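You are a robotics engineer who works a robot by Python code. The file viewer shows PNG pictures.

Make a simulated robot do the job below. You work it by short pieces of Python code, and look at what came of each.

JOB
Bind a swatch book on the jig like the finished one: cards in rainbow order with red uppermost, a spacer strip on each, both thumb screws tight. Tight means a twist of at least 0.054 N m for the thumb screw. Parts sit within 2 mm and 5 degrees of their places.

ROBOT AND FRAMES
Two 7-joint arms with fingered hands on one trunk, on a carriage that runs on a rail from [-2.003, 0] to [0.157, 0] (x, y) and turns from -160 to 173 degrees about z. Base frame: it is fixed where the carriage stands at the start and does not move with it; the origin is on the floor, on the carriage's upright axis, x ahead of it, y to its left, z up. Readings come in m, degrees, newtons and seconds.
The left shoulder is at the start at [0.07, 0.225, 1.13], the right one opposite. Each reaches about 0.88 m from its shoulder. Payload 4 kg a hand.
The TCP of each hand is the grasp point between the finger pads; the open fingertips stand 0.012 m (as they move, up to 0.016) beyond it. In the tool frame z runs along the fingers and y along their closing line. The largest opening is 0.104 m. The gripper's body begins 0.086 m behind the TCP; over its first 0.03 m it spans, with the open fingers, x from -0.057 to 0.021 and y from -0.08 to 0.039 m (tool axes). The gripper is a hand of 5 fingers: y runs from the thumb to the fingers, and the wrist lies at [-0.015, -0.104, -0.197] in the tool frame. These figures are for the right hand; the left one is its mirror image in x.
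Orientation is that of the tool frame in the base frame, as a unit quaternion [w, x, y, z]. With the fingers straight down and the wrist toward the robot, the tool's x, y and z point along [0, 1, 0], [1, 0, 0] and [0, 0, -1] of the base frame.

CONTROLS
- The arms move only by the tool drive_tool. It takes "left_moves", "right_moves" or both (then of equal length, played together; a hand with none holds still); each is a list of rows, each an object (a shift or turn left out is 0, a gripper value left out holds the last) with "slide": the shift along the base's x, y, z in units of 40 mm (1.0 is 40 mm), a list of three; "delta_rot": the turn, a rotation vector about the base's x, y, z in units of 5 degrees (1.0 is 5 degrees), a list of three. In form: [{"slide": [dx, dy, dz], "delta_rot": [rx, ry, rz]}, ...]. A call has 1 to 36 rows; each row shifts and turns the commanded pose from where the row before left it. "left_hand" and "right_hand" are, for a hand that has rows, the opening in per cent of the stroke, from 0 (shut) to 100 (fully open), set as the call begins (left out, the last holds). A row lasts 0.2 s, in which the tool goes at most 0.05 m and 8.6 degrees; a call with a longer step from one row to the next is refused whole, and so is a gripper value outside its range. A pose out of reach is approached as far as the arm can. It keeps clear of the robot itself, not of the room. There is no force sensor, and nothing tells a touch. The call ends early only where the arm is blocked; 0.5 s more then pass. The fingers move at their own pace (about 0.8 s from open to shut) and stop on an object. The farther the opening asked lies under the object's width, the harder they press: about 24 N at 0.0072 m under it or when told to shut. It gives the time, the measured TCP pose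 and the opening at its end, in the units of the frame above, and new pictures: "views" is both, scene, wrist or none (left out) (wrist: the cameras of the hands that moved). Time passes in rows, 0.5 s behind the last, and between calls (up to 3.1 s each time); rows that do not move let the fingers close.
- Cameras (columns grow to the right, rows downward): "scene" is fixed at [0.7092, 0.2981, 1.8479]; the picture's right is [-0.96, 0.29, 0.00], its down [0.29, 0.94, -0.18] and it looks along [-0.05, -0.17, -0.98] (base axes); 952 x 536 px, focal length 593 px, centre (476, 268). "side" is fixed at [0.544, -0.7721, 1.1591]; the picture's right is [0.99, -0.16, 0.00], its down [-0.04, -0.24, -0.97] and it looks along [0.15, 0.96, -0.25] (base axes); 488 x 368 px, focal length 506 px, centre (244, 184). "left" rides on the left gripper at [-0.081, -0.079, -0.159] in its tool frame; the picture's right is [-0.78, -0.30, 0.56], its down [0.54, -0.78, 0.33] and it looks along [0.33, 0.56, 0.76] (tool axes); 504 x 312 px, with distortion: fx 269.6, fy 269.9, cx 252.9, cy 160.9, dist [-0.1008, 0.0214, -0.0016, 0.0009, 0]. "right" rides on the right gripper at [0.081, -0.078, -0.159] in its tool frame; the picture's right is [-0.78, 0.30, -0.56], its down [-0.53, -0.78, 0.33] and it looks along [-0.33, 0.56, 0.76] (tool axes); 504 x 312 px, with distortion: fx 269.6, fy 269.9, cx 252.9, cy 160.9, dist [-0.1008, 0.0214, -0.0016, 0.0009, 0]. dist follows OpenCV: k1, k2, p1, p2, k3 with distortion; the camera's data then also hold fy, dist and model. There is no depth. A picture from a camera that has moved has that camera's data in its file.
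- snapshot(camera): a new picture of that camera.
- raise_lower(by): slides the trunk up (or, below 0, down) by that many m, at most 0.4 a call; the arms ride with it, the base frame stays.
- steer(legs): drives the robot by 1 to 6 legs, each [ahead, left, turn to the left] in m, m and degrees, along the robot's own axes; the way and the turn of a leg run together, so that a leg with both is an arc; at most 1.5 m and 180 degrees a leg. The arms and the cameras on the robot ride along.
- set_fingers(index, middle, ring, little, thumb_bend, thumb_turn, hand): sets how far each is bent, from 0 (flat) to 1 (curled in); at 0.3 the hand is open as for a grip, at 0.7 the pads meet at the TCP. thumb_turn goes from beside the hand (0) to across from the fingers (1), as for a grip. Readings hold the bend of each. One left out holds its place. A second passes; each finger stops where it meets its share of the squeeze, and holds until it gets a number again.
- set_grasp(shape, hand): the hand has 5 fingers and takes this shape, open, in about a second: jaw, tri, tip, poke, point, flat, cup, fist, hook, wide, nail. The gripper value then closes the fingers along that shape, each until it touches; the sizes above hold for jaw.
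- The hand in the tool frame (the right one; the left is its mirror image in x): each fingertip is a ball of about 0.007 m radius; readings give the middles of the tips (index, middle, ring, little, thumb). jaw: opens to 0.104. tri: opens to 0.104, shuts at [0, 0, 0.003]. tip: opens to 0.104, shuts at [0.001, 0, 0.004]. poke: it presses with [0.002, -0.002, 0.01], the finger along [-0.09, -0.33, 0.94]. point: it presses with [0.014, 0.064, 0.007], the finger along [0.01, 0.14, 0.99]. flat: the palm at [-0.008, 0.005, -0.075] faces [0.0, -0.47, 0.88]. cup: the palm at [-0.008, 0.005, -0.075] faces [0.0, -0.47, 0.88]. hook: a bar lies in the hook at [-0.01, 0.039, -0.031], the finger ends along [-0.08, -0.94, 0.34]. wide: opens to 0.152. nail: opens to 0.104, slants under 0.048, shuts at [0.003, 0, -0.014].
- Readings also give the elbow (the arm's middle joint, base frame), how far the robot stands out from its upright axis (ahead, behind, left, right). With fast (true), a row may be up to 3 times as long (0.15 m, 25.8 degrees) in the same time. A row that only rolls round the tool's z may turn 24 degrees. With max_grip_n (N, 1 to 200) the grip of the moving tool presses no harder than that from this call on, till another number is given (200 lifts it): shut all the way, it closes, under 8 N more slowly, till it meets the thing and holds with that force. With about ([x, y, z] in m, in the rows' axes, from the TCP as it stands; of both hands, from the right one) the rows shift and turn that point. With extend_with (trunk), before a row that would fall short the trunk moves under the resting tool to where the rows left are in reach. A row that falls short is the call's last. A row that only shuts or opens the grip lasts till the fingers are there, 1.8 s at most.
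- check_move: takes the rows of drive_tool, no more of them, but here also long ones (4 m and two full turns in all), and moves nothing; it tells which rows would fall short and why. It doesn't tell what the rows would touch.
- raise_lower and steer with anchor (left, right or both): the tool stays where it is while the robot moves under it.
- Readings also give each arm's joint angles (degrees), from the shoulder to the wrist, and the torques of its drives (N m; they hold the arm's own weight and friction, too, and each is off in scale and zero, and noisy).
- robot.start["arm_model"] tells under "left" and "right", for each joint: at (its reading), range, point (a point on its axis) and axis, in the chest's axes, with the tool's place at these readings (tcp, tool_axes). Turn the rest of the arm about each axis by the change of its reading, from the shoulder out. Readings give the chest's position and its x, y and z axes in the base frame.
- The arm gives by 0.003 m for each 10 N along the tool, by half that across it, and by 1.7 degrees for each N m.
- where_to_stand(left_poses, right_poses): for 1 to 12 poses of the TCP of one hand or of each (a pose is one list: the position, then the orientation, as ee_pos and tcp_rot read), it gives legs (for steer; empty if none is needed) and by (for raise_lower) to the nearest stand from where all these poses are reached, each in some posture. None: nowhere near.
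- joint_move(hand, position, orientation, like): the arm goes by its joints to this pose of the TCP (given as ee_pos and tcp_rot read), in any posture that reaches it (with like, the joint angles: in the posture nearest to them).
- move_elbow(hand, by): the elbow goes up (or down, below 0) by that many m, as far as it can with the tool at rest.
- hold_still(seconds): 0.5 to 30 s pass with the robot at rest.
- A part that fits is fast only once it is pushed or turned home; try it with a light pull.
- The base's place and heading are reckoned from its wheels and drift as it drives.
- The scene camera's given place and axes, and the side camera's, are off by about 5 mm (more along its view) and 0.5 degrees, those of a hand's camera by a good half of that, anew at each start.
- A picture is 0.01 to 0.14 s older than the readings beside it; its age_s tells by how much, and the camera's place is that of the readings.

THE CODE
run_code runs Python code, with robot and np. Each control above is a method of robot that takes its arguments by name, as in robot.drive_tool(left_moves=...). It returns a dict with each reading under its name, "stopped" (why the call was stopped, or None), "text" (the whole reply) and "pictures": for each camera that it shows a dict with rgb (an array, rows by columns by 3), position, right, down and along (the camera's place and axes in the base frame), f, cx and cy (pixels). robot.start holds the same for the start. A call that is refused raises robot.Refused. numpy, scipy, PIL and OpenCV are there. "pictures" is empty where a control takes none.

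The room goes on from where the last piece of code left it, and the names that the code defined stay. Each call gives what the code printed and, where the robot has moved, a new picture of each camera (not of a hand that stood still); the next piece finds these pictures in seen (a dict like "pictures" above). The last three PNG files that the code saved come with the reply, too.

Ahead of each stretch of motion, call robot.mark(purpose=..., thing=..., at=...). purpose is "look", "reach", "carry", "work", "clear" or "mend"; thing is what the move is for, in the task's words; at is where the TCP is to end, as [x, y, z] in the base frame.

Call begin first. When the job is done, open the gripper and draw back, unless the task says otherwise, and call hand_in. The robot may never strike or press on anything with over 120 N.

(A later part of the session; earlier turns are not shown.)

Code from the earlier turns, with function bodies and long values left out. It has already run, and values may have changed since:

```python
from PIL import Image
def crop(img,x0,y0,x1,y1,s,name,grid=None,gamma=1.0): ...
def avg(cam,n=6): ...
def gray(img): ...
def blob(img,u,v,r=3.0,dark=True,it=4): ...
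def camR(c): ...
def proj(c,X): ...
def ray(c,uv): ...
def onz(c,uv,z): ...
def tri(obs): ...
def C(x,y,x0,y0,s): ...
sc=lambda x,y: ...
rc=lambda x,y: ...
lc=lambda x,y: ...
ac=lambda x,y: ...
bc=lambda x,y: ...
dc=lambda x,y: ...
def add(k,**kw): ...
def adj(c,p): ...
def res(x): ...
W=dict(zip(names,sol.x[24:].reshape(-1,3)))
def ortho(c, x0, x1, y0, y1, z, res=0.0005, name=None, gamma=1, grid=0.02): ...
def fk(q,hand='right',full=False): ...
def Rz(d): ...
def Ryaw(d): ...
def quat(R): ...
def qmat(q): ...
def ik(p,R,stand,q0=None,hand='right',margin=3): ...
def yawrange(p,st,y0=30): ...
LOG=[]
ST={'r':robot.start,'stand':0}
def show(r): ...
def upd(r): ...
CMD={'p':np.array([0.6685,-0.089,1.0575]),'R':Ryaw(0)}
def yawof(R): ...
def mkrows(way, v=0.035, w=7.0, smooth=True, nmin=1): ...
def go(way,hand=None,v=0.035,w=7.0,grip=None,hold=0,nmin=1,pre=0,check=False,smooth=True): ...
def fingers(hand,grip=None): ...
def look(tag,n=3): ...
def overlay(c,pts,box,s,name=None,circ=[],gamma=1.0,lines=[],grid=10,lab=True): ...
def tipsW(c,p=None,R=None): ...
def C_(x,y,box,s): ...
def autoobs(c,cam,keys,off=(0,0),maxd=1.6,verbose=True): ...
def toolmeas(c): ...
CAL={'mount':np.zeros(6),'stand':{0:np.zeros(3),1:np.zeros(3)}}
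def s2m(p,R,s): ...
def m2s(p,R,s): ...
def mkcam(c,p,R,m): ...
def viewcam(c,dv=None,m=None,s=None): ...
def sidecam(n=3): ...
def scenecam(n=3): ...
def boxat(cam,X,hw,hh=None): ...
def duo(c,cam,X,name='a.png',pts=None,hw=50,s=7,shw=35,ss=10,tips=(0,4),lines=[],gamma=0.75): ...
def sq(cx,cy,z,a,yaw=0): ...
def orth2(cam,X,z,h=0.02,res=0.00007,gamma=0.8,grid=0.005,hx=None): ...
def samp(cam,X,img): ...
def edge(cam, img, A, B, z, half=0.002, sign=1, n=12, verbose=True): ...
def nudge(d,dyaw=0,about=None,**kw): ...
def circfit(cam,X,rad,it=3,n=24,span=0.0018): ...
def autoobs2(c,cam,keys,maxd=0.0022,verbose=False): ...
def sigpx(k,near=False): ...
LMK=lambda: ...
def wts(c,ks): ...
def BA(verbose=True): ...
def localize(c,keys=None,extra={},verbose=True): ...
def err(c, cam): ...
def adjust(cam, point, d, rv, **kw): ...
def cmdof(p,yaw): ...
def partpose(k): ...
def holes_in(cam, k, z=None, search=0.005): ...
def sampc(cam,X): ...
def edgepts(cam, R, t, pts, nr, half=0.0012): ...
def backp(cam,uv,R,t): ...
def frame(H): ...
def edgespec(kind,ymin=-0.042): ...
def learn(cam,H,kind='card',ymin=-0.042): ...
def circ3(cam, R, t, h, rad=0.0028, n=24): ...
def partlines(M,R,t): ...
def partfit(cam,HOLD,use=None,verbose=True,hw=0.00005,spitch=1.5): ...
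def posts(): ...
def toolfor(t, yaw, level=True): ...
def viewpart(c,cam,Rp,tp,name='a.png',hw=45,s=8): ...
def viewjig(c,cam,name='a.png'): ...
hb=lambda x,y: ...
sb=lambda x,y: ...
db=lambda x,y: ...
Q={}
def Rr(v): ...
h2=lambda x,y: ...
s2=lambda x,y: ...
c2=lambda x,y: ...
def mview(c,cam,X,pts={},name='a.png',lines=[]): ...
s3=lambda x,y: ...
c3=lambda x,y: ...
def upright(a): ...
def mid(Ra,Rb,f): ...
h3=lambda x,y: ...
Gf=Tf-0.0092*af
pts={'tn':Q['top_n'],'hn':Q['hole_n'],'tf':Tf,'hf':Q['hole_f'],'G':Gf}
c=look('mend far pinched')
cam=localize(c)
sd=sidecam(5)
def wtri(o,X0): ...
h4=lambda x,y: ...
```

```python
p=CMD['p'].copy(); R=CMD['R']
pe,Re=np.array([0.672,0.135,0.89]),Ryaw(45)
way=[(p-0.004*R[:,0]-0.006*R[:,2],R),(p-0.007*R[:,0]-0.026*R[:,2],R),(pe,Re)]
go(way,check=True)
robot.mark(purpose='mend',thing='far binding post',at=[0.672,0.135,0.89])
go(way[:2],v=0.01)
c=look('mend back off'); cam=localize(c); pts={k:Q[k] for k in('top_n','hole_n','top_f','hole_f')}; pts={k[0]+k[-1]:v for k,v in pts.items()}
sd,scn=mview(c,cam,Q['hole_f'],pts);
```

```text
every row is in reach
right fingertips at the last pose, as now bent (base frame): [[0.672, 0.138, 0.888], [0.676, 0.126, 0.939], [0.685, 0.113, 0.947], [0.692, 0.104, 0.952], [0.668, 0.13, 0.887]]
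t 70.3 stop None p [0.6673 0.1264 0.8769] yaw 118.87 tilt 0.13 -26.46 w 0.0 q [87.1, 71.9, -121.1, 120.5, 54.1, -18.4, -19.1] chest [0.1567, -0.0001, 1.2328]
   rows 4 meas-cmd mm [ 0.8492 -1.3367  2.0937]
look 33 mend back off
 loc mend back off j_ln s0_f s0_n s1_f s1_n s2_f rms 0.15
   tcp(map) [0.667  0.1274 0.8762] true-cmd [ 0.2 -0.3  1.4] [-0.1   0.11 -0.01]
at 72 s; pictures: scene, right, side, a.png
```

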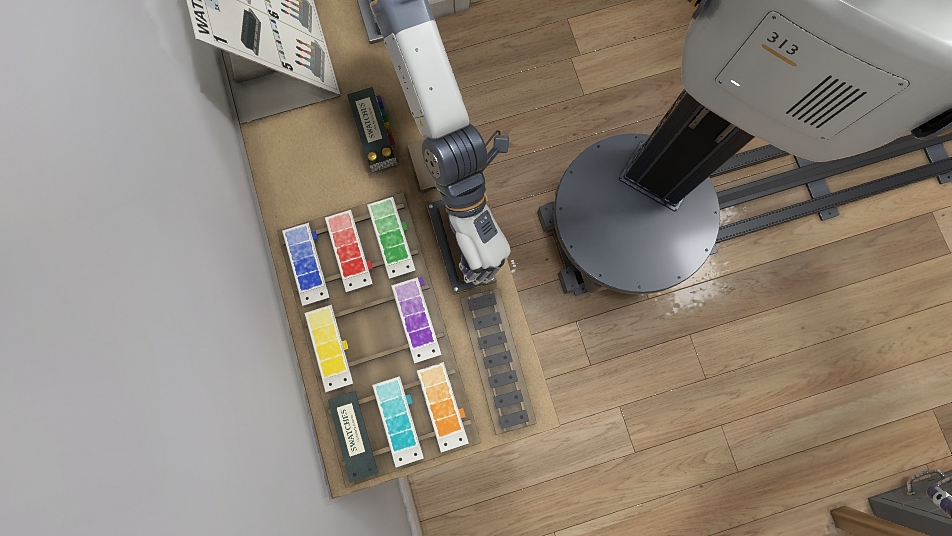

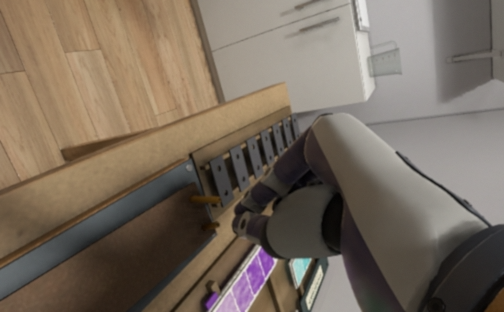

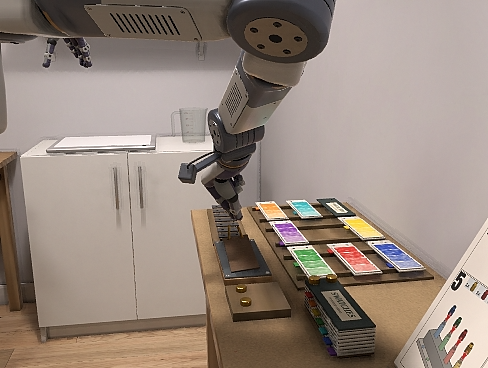

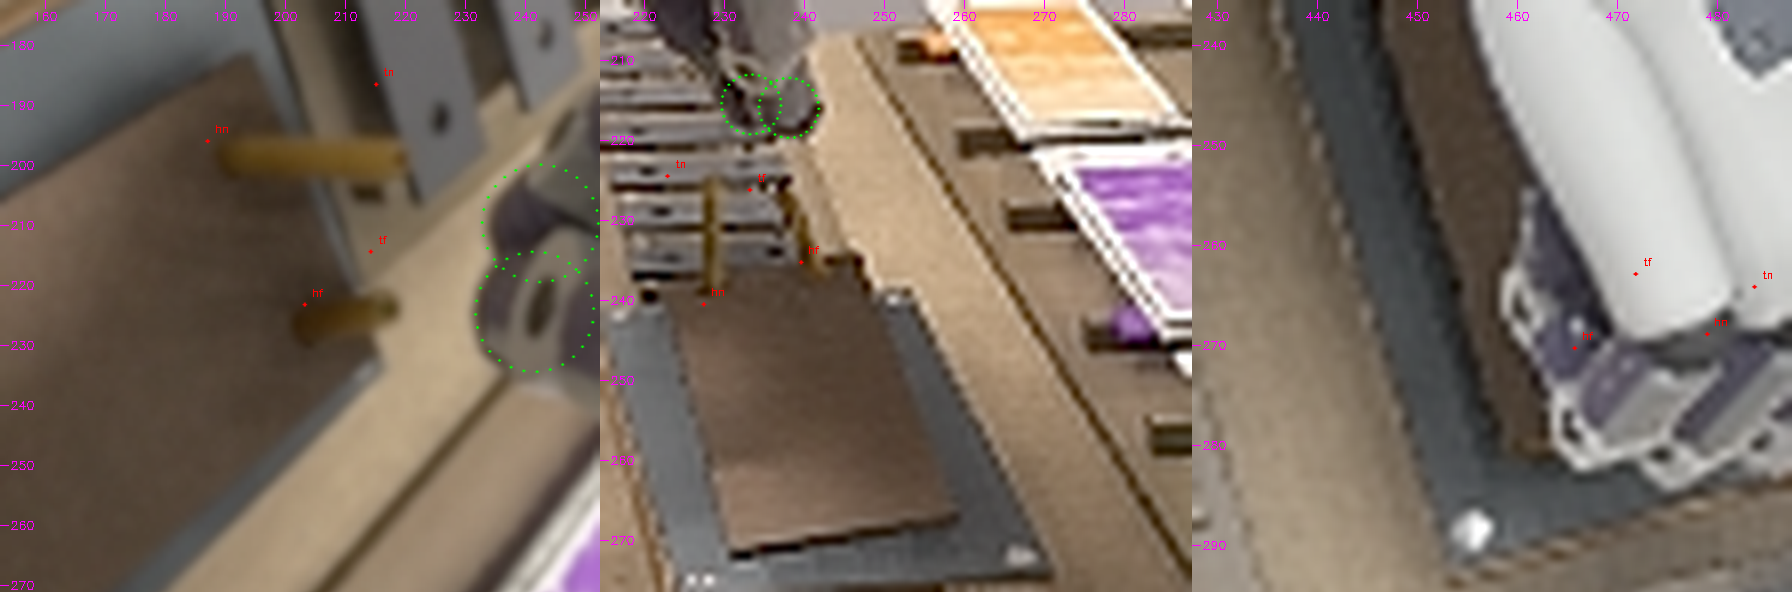

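```python
p=CMD['p'].copy(); R=CMD['R']
way=[([0.67,0.129,0.884],Ryaw(75)),([0.674,0.13,0.882],Ryaw(25)),([0.677,0.13,0.878],Ryaw(-25))]
go(way,check=True)
go(way,hand=12,w=7.5)
c=look('mend spine view'); cam=localize(c); pts={'Pn':W['Pn'],'Pf':W['Pf']}
sd,scn=mview(c,cam,np.array([0.675,0.128,0.835]),pts)
overlay(cam,pts,boxat(cam,[0.672,0.13,0.83],45),12,'b.png',gamma=0.55);
```

```text
every row is in reach
right fingertips at the last pose, as now bent (base frame): [[0.68, 0.132, 0.875], [0.669, 0.124, 0.927], [0.66, 0.111, 0.935], [0.654, 0.101, 0.94], [0.67, 0.133, 0.875]]
t 79.0 stop None p [0.6765 0.131  0.8796] yaw -24.91 tilt -0.12 0.19 w 0.0126 q [62.5, 44.9, -86.1, 114.8, 39.6, -110.7, 133.6] chest [0.1568, -0.0004, 1.2332]
   rows 24 meas-cmd mm [-0.5  1.   1.6]
look 34 mend spine view
 loc mend spine view blue_f blue_n green_f green_n j_lf j_ln red_f red_n s0_f s0_n s1_f s1_n s2_f s2_n violet_f violet_n rms 0.09
   tcp(map) [0.6767 0.1307 0.8785] true-cmd [-0.6  0.7  0.5] [ 0.06 -0.09 -0.01]
at 79 s; pictures: scene, right, side, a.png, b.png
```

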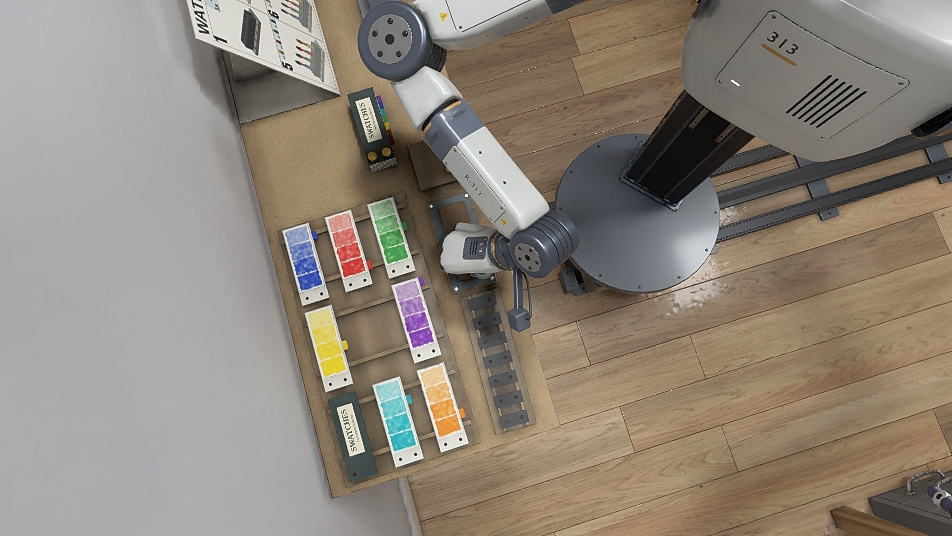

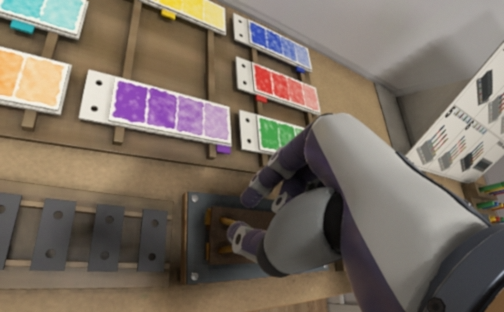

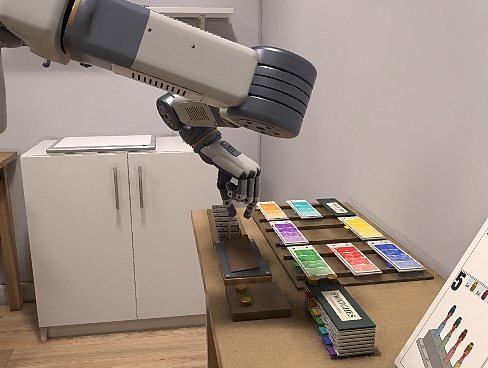

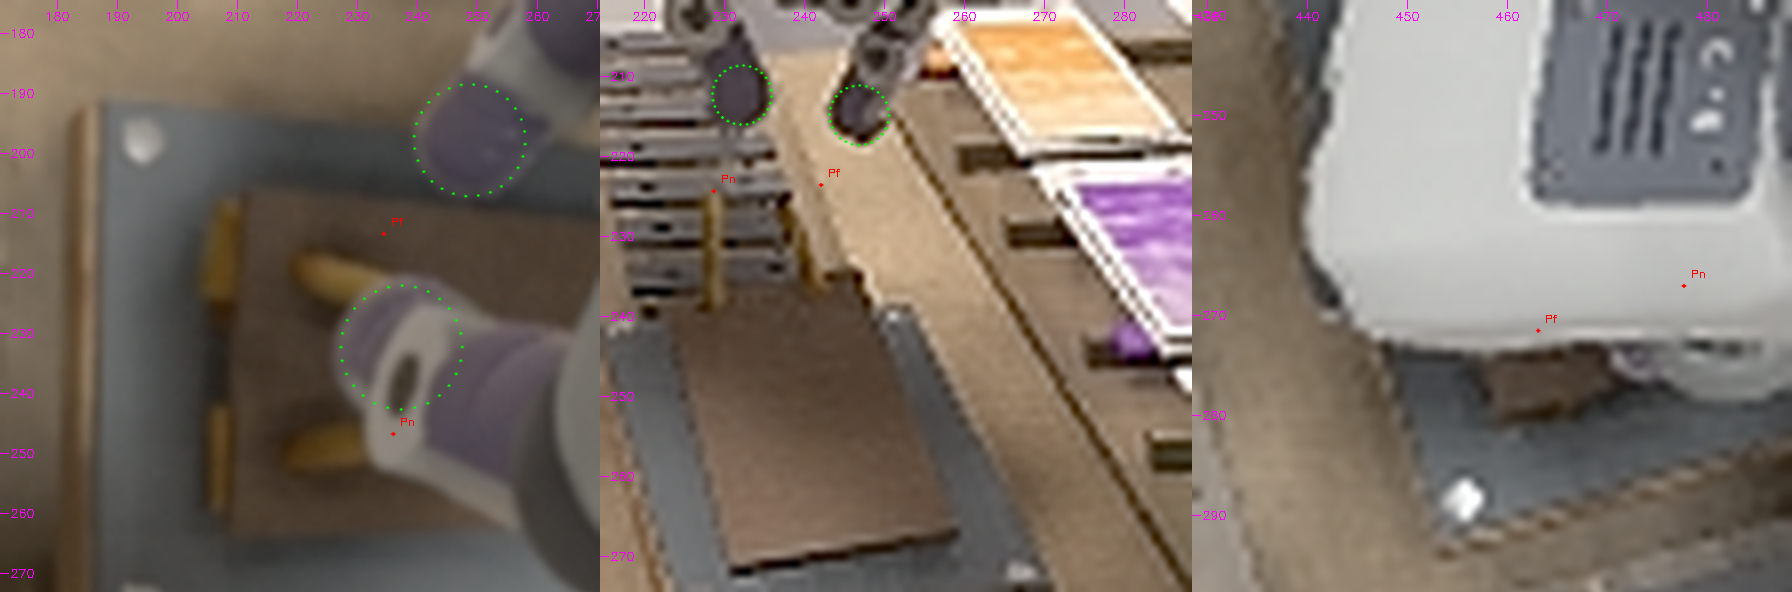

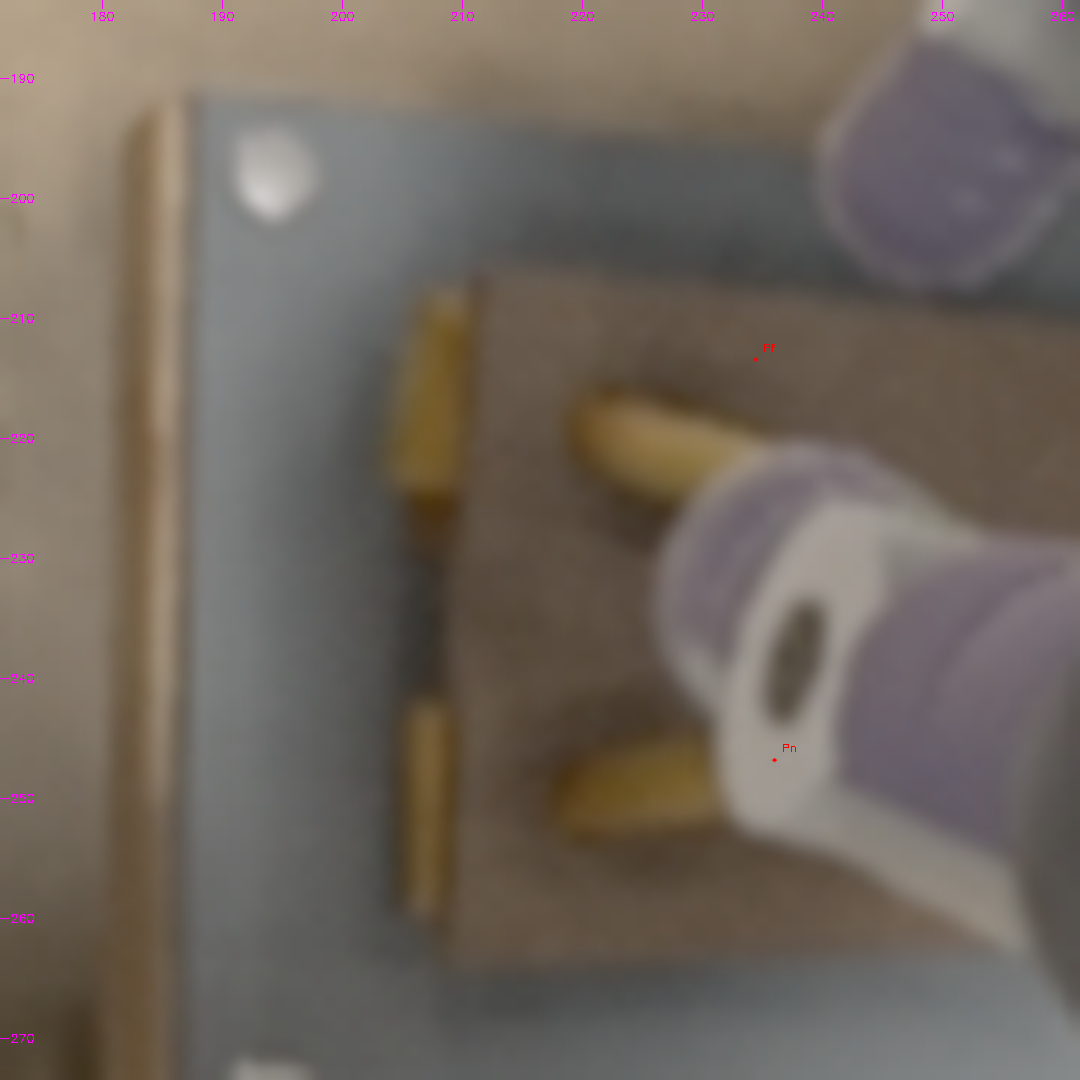

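```python
cam33=viewcam(LOG[33]); b33=boxat(cam33,Q['hole_f'],50); bx=boxat(cam,[0.672,0.13,0.83],45); h5=lambda x,y:C_(x,y,bx,12); h6=lambda x,y:C_(x,y,b33,6)
sd=sidecam(5); overlay(sd,{},(215,215,260,250),24,'a.png',gamma=0.55)
for k,o in {'top_n':[(cam33,h6(402,159)),(sd,(228.4,224.4))],'hole_n':[(cam33,h6(228,153)),(cam,h5(583,808))],'top_f':[(cam33,h6(391,308)),(sd,(237.6,224.6))],'hole_f':[(cam33,h6(303,332)),(cam,h5(598,430))],'spine_near':[(cam33,h6(249,55)),(cam,h5(452,968))]}.items():
    Q[k]=wtri(o,Q[k]); print(k,Q[k],[np.round(proj(c_,Q[k])[0]-u,1).tolist() for c_,u in o])
for s in 'nf':
    v=Q['top_'+s]-Q['hole_'+s]; print('base',s,Q['top_'+s]-0.0415*v/np.linalg.norm(v),v/np.linalg.norm(v),np.linalg.norm(v))
for z in (0.8145,0.817,0.820): print(z,onz(cam,h5(430,288),z),onz(cam,h5(388,490),z),'near',onz(cam,h5(410,705),z),onz(cam,h5(405,912),z))
Image.fromarray(orth2(cam,[0.668,0.13],0.8145,h=0.02,hx=0.035,res=0.00007,gamma=0.5)).save('b.png')
```

```text
top_n [0.655  0.1265 0.8563] [[-0.0, -0.0], [0.1, -0.1]]
hole_n [0.6546 0.1261 0.8268] [[-0.0, -0.1], [0.0, -0.1]]
top_f [0.6696 0.1157 0.8574] [[0.3, 0.2], [-0.6, 0.6]]
hole_f [0.6814 0.1253 0.8296] [[-0.2, -0.6], [0.3, -0.6]]
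spine_near [0.6446 0.136  0.8262] [[-0.1, -0.5], [0.2, -0.6]]
base n [0.6545 0.126  0.8148] [0.0141 0.0105 0.9998] 0.029508044410316445
base f [0.6851 0.1283 0.821 ] [-0.3729 -0.3048  0.8764] 0.031701941824550765
0.8145 [0.6939 0.1319 0.8145] [0.6784 0.1354 0.8145] near [0.6628 0.1338 0.8145] [0.6482 0.1344 0.8145]
0.817 [0.6933 0.133  0.817 ] [0.678  0.1365 0.817 ] near [0.6626 0.135  0.817 ] [0.6482 0.1355 0.817 ]
0.82 [0.6927 0.1344 0.82  ] [0.6776 0.1379 0.82  ] near [0.6623 0.1363 0.82  ] [0.6481 0.1369 0.82  ]
at 79 s; pictures: a.png, b.png
```

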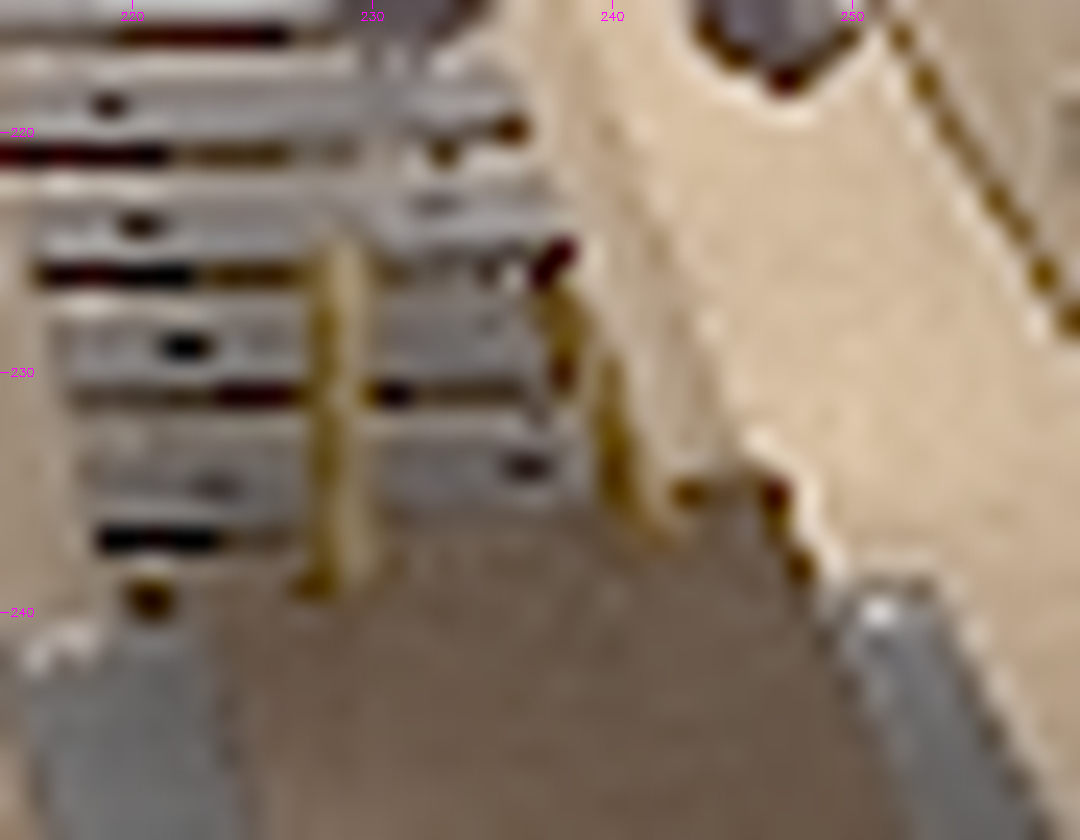

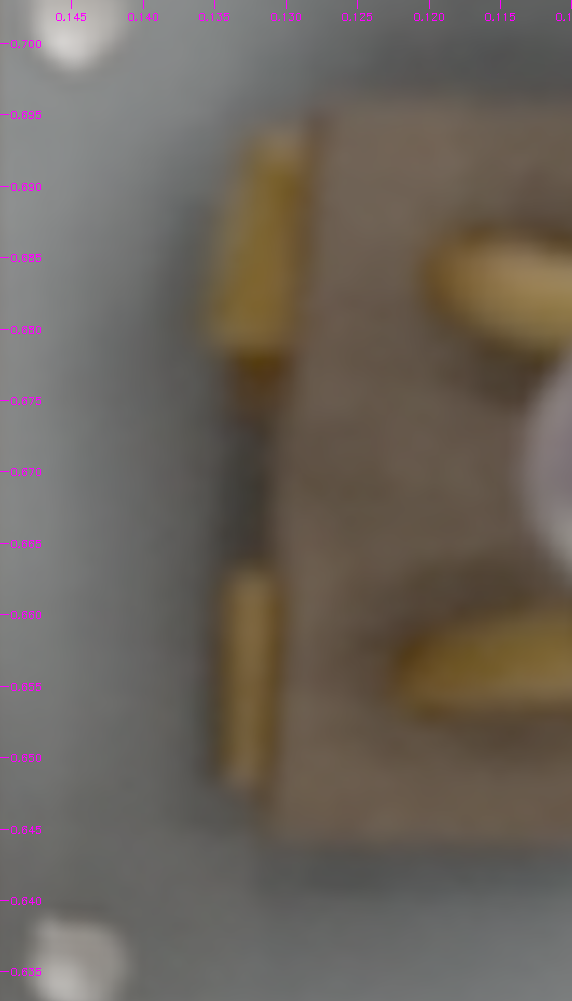

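```python
Q['top_f']=wtri([(cam33,h6(391,308)),(sd,(237.6,226.0))],Q['top_f']); print(Q['top_f'],proj(sd,Q['top_f']),proj(sd,Q['hole_f']),ST['r']['right_fingertips'])
Tf=Q['top_f']; af=Tf-np.array([0.6809,0.1253,0.8298]); af/=np.linalg.norm(af); print(af,np.degrees(np.arccos(af[2])))
Ri=upright(af).T@Ryaw(84); Gf=Tf-0.0145*af
pg=Gf-Ri@np.array([0.0008,-0.0003,0.0035]); print(pg,Ri)
pgc,Ric=m2s(pg,Ri,CAL['stand'][2]); pgc=pgc-[0.0004,0.0003,0.0012]; pre=pgc-0.026*Ric[:,2]
p=CMD['p'].copy(); R=CMD['R']
way=[([0.668,0.118,0.88],mid(R,Ric,0.5)),(pre-0.006*Ric[:,2],mid(R,Ric,0.93)),(pre,Ric)]
go(way,check=True)
go(way,w=7.5)
c=look('mend far pre2'); cam=localize(c); pts={'Pn':Q['top_n'],'tf':Tf,'hf':Q['hole_f']}; print('G in tool',cam['tR'].T@(Gf-cam['tp']))
sd,scn=mview(c,cam,Gf,pts)
bx=boxat(cam,Gf,40); Image.fromarray(np.hstack([overlay(cam,pts,bx,10,None,gamma=0.6),overlay(sd,pts,(215,210,255,250),20,None,gamma=0.55)])).save('b.png')
```

```text
[0.6711 0.1178 0.855 ] [[237.6021 225.9979]] [[242.5091 237.0941]] [[0.0003, 0.0144, 0.005], [-0.0085, -0.0034, -0.0474], [-0.025, -0.0073, -0.0556], [-0.0366, -0.0078, -0.061], [0.0008, -0.0146, 0.0026]]
[-0.3509 -0.2671  0.8975] 26.168285706167122
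[0.6757 0.1209 0.8454] [[-0.9351  0.0486  0.3509]
 [ 0.1497  0.952   0.2671]
 [-0.3211  0.3023 -0.8975]]
every row is in reach
right fingertips at the last pose, as now bent (base frame): [[0.668, 0.129, 0.868], [0.657, 0.097, 0.912], [0.67, 0.089, 0.925], [0.678, 0.085, 0.932], [0.666, 0.101, 0.861]]
t 83.0 stop None p [0.6645 0.1131 0.8683] yaw 87.01 tilt -17.33 -19.59 w 0.0126 q [74.0, 76.3, -118.2, 125.9, -21.1, -27.9, 74.2] chest [0.1567, -0.0001, 1.2315]
   rows 18 meas-cmd mm [-1.3598 -0.5888  0.7236]
look 35 mend far pre2
 loc mend far pre2 s0_f s0_n s1_f s1_n s2_f s2_n rms 0.07
   tcp(map) [0.6657 0.1139 0.8683] true-cmd [-0.4  0.2  0.8] [-0.17  0.07 -0.01]
G in tool [-0.0001  0.0001  0.0294]
at 83 s; pictures: scene, right, side, a.png, b.png
```

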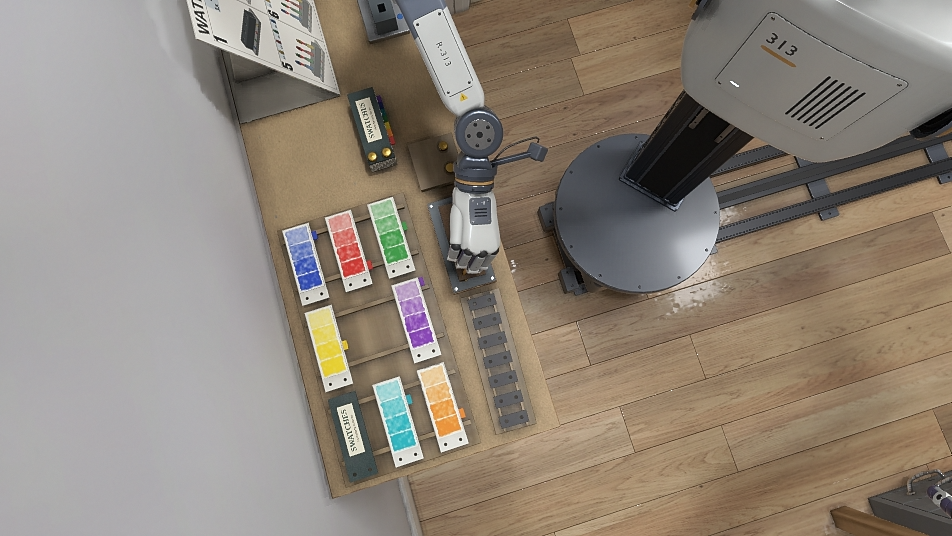

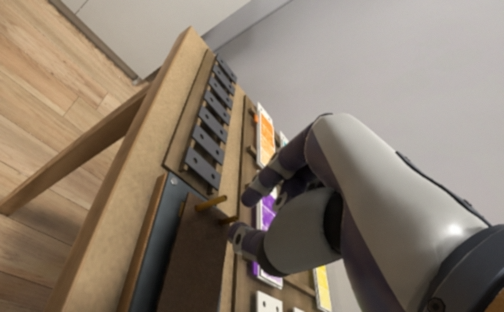

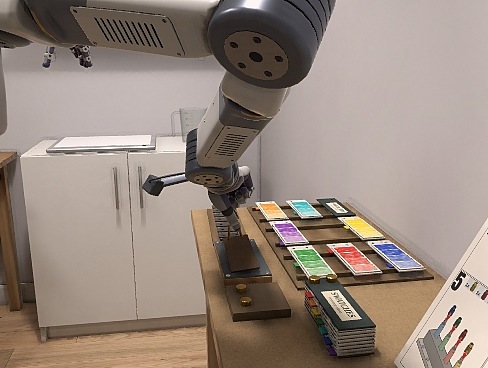

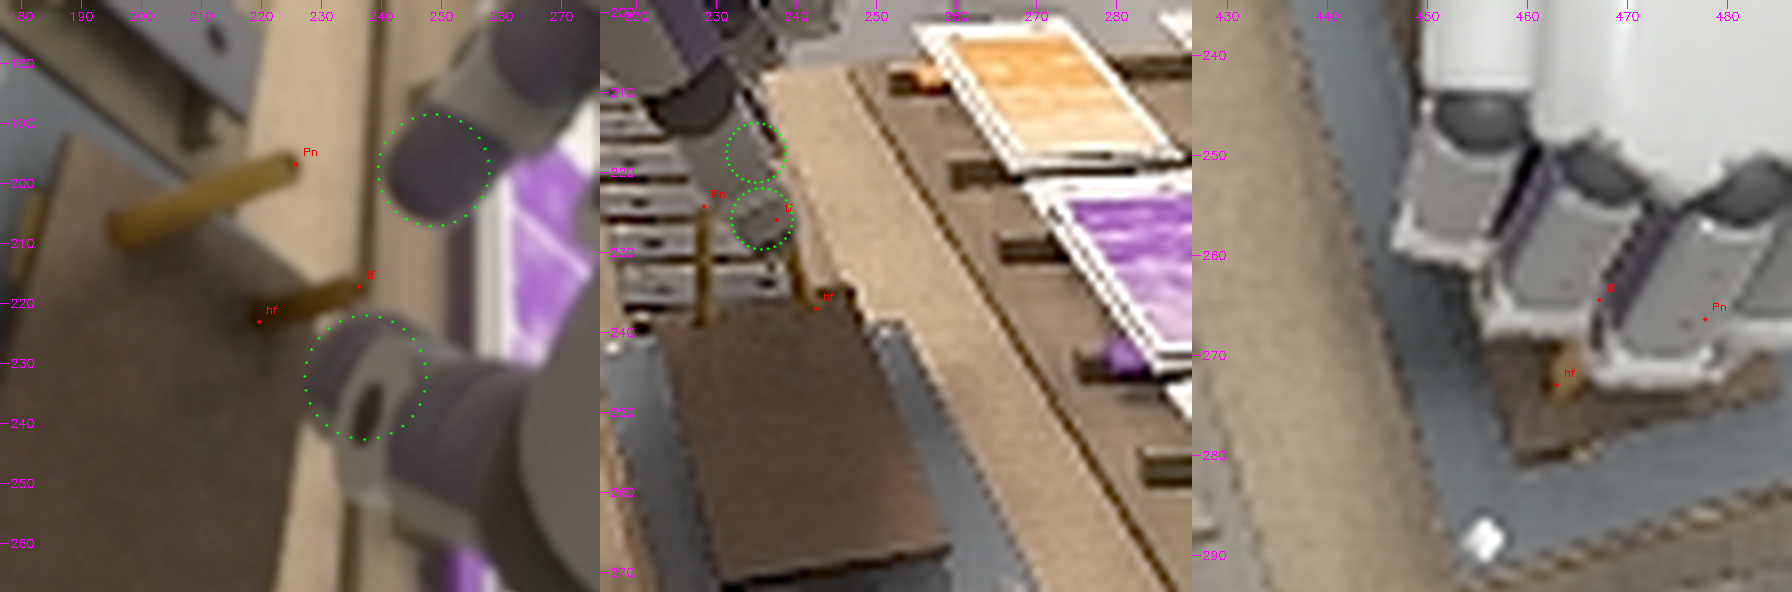

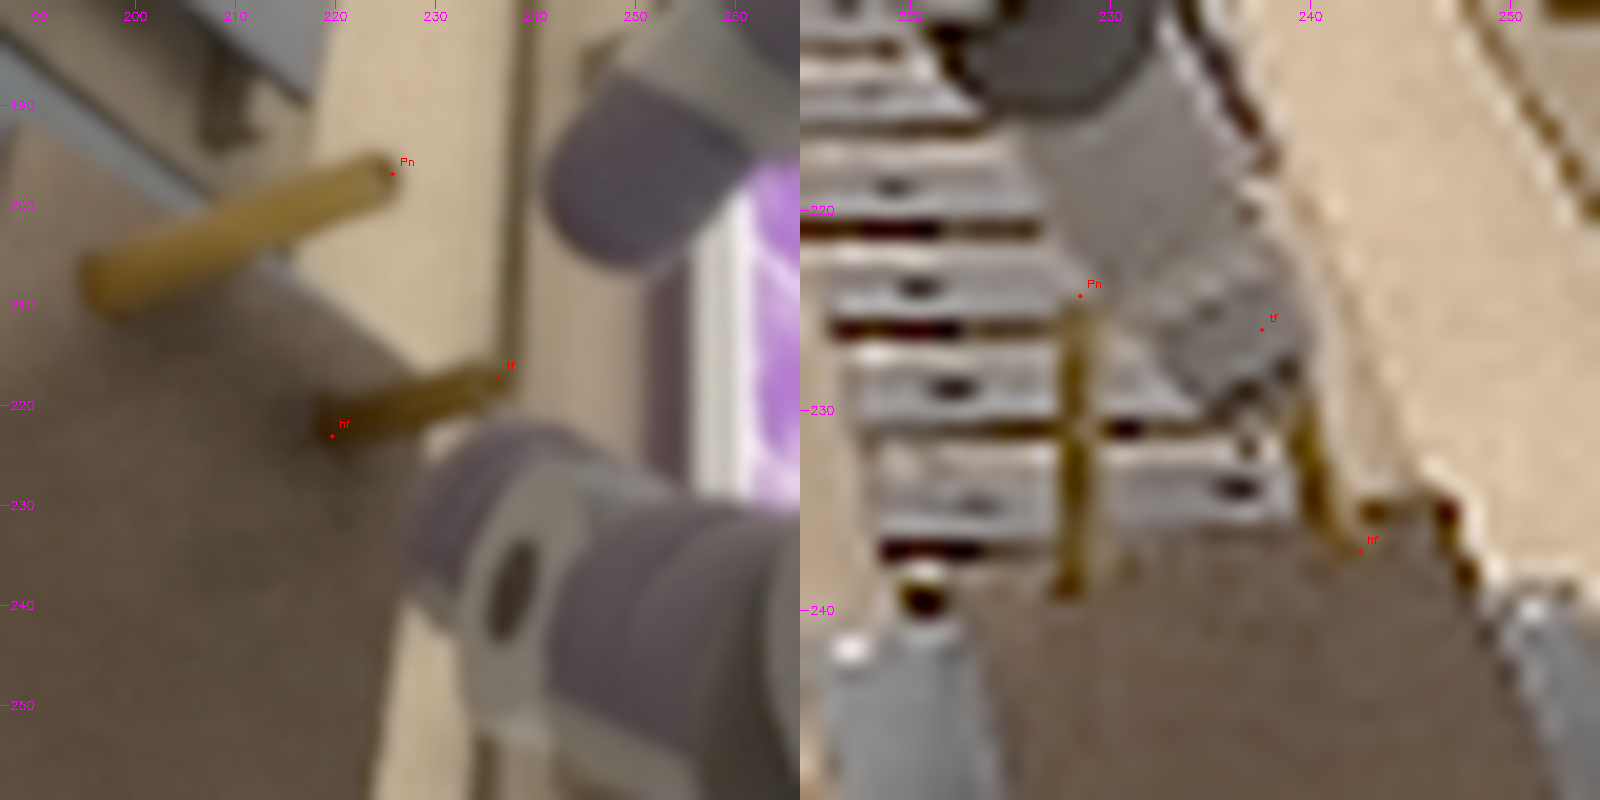

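```python
gt=cam['tR'].T@(Gf-cam['tp'])
go((CMD['p']+CMD['R']@(gt-np.array([0.0008,-0.0003,0.004])),CMD['R']),v=0.011,hand=9)
c=look('mend far at2'); cam=localize(c); print('G in tool',cam['tR'].T@(Gf-cam['tp']),ST['r']['right_fingertips']); pts={'Pn':Q['top_n'],'tf':Tf,'hf':np.array([0.6809,0.1253,0.8298]),'G':Gf}
def closeup(c,cam,X,pts,name='b.png'):
    sd=sidecam(4); c['side']=sd['rgb']; T=tipsW(c,cam['tp'],cam['tR']); circ=[(T[i],0.007) for i in (0,4)]; bx=boxat(cam,X,40)
    Image.fromarray(np.hstack([overlay(cam,pts,bx,10,None,circ,gamma=0.6),overlay(sd,pts,(215,212,255,252),20,None,circ,gamma=0.55)])).save(name); return sd,bx
closeup(c,cam,Gf,pts);
```

```text
t 84.1 stop None p [0.6754 0.1204 0.846 ] yaw 87.01 tilt -17.33 -19.59 w 0.0093 q [69.8, 73.3, -116.0, 121.1, -26.0, -27.2, 79.1] chest [0.1566, -0.0001, 1.2315]
   rows 3 meas-cmd mm [-0.2685 -0.2787  0.8385]
look 36 mend far at2
 loc mend far at2 j_ln s0_f s0_n s1_f s1_n s2_f s2_n s3_f s3_n rms 0.16
   tcp(map) [0.6759 0.1203 0.8453] true-cmd [-0.  -0.4  0.2] [-0.13  0.05 -0.08]
G in tool [0.0011 0.0003 0.0035] [[0.0024, 0.0081, 0.0029], [-0.0079, -0.0043, -0.049], [-0.0253, -0.0071, -0.0569], [-0.0365, -0.0082, -0.0619], [0.0014, -0.0103, 0.0021]]
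at 85 s; pictures: scene, right, side, b.png
```

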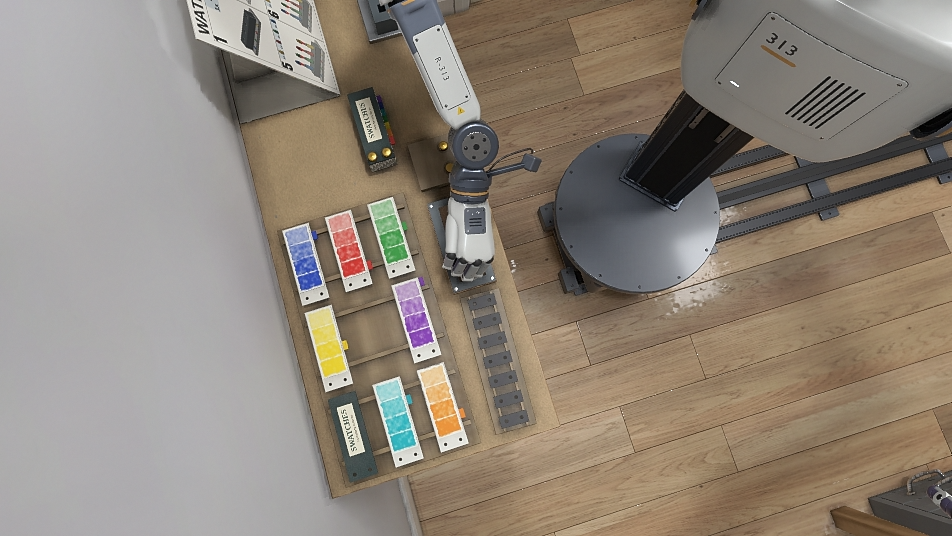

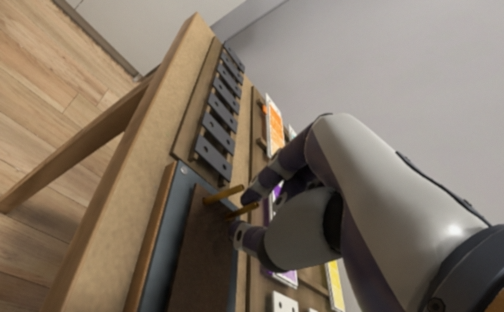

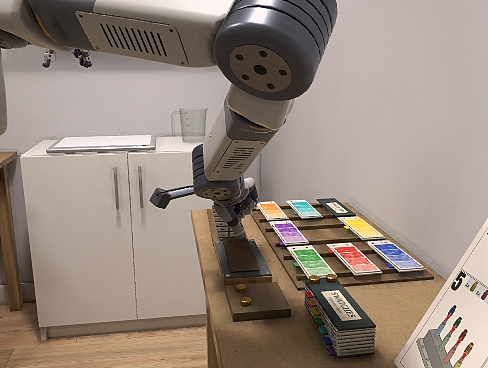

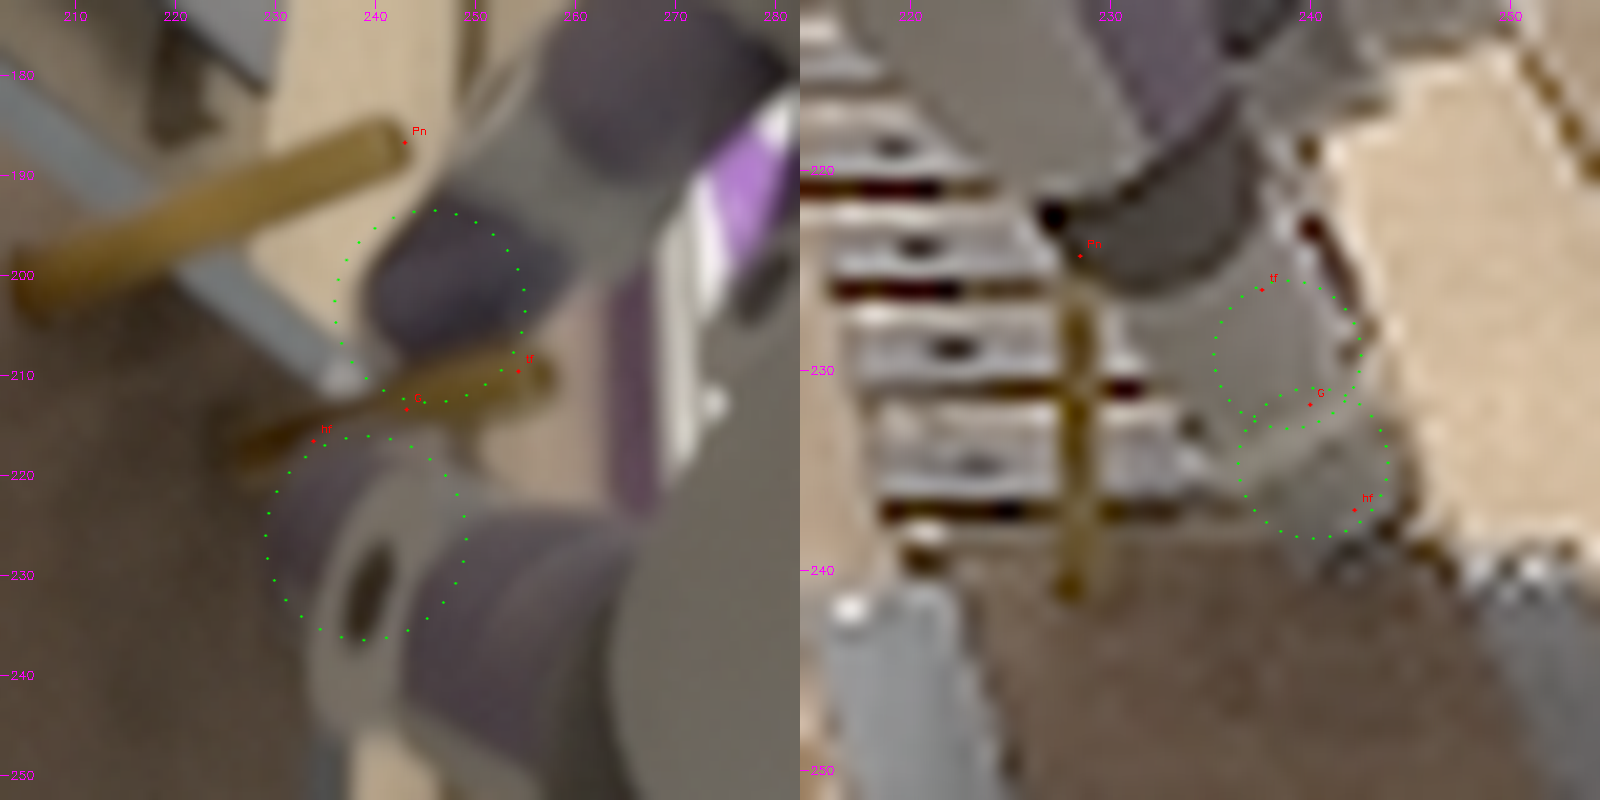

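```python
bx=boxat(cam,Gf,40); h7=lambda x,y:C_(x,y,bx,10); s7=lambda x,y:C_(x-800,y,(215,212),20); sd=sidecam(4); scn=scenecam(4)
hn=wtri([(cam,h7(35,288)),(sd,s7(1075,588))],Q['hole_n']); tn=wtri([(cam,h7(397,141)),(sd,s7(1078,262))],Q['top_n']); print(hn,tn)
for z in (0.822,0.824,0.826,0.828): X=onz(cam,h7(243,460),z); print('far hole if z',z,X,np.linalg.norm(X-hn))
d=ray(cam,h7(545,375))[0]
for t in np.arange(0.176,0.192,0.002): X=cam['position']+t*d; print('top',X,cam['tR'].T@(X-cam['tp']))
a=overlay(scn,{},(440,250,500,300),14,None,gamma=0.6); b=overlay(sd,{},(210,225,280,275),14,None,gamma=0.5)
Image.fromarray(np.hstack([a,b])).save('a.png')
overlay(cam,{},(160,150,290,312),7,'b.png',gamma=0.5);
```

```text
[0.6548 0.1261 0.8241] [0.6549 0.1267 0.8557]
far hole if z 0.822 [0.6821 0.1266 0.822 ] 0.027440088981958616
far hole if z 0.824 [0.6797 0.1248 0.824 ] 0.02501978030503438
far hole if z 0.826 [0.6774 0.123  0.826 ] 0.022908522286167306
far hole if z 0.828 [0.675  0.1212 0.828 ] 0.02119885477587642
top [0.6652 0.1124 0.8609] [ 0.0038 -0.0034 -0.0199]
top [0.6667 0.1134 0.86  ] [ 0.0029 -0.0026 -0.0183]
top [0.6681 0.1145 0.8591] [ 0.0021 -0.0018 -0.0166]
top [0.6695 0.1156 0.8582] [ 0.0012 -0.001  -0.015 ]
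top [0.6709 0.1166 0.8573] [ 0.0003 -0.0002 -0.0134]
top [0.6723 0.1177 0.8563] [-0.0006  0.0006 -0.0118]
top [0.6737 0.1188 0.8554] [-0.0014  0.0015 -0.0102]
top [0.6752 0.1199 0.8545] [-0.0023  0.0023 -0.0086]
top [0.6766 0.1209 0.8536] [-0.0032  0.0031 -0.007 ]
at 85 s; pictures: a.png, b.png
```

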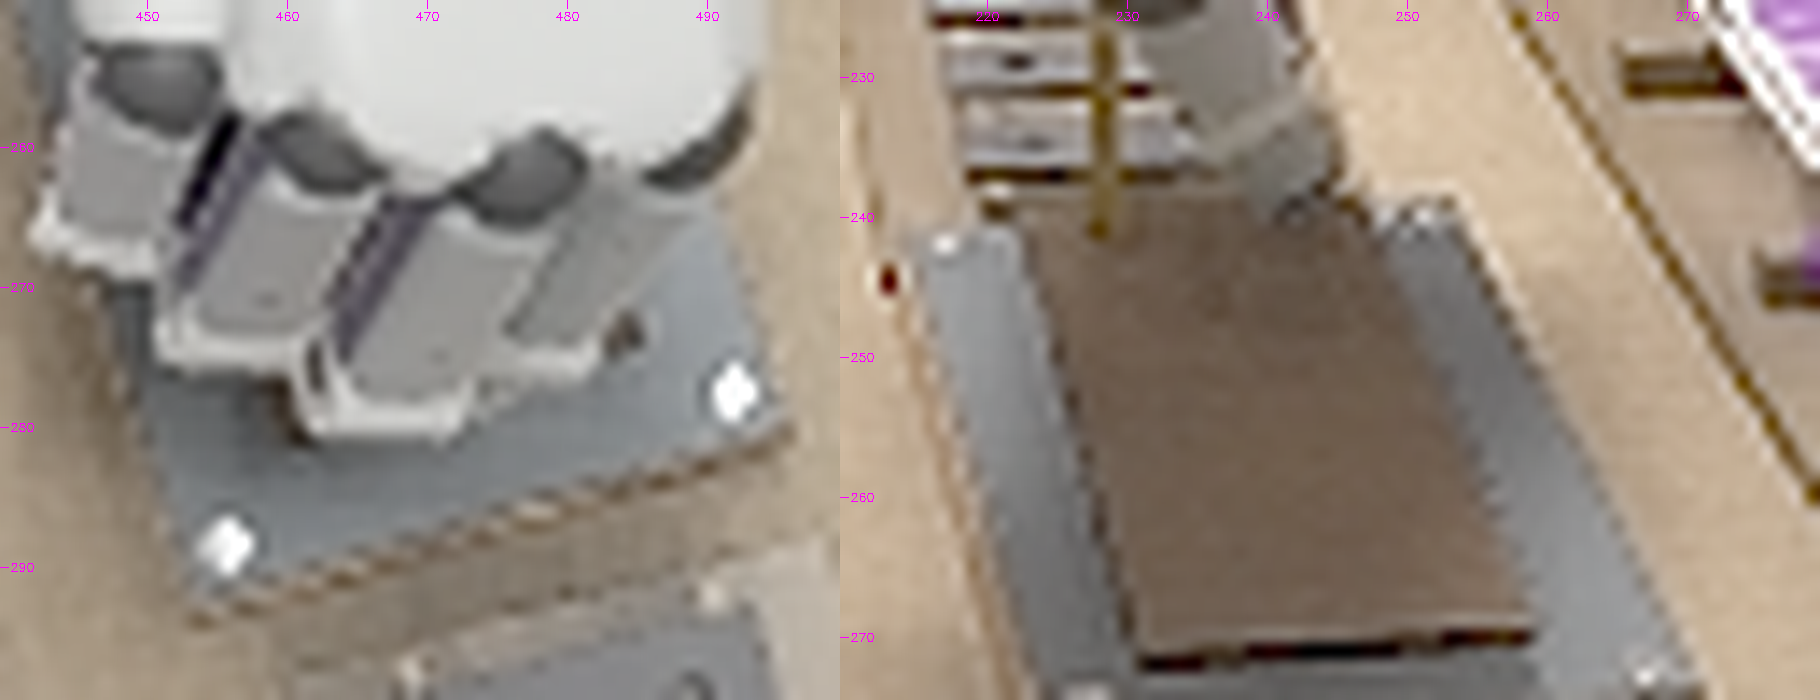

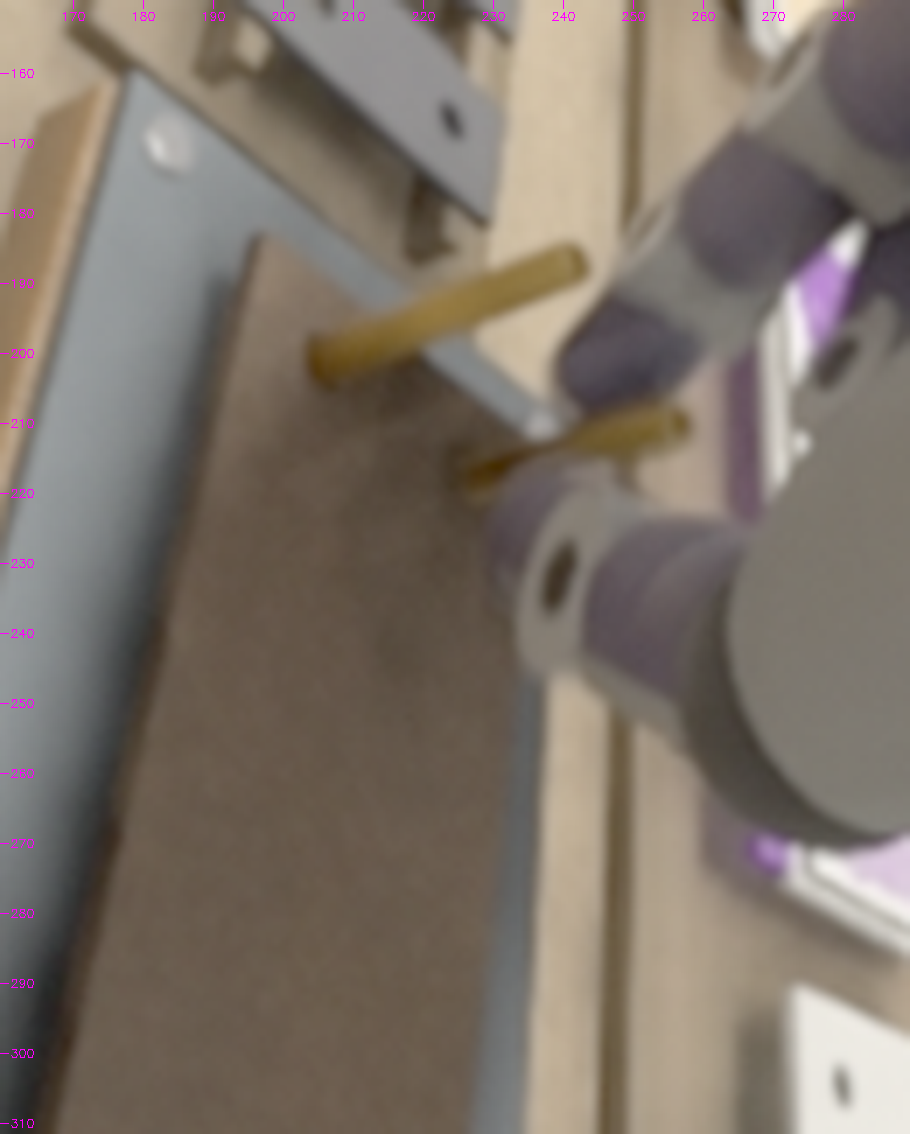

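```python
p=CMD['p'].copy(); R=CMD['R']
go([(p-0.012*R[:,2],R),(p-0.03*R[:,2]+[0.004,0.004,0.002],mid(R,Ryaw(84),0.35))],hand=16,pre=1,v=0.012)
c=look('mend settle'); cam=localize(c); pts={'Pn':W['Pn'],'Pf':W['Pf']}
sd,scn=mview(c,cam,np.array([0.675,0.128,0.835]),pts)
closeup(c,cam,np.array([0.668,0.127,0.838]),pts);
```

```text
t 86.0 stop None p [0.6686 0.1185 0.8745] yaw 85.59 tilt -11.68 -12.37 w 0.0152 q [89.8, 73.9, -128.9, 124.2, 4.7, -22.7, 60.4] chest [0.1568, 0.0003, 1.2318]
   rows 4 meas-cmd mm [-0.5415  1.8351  0.4135]
look 37 mend settle
 loc mend settle j_ln orange_n s0_f s0_n s1_f s1_n s2_f s2_n rms 0.18
   tcp(map) [0.6686 0.1185 0.8744] true-cmd [-0.9  1.8  0.4] [0.07 0.23 0.29]
at 86 s; pictures: scene, right, side, a.png, b.png
```

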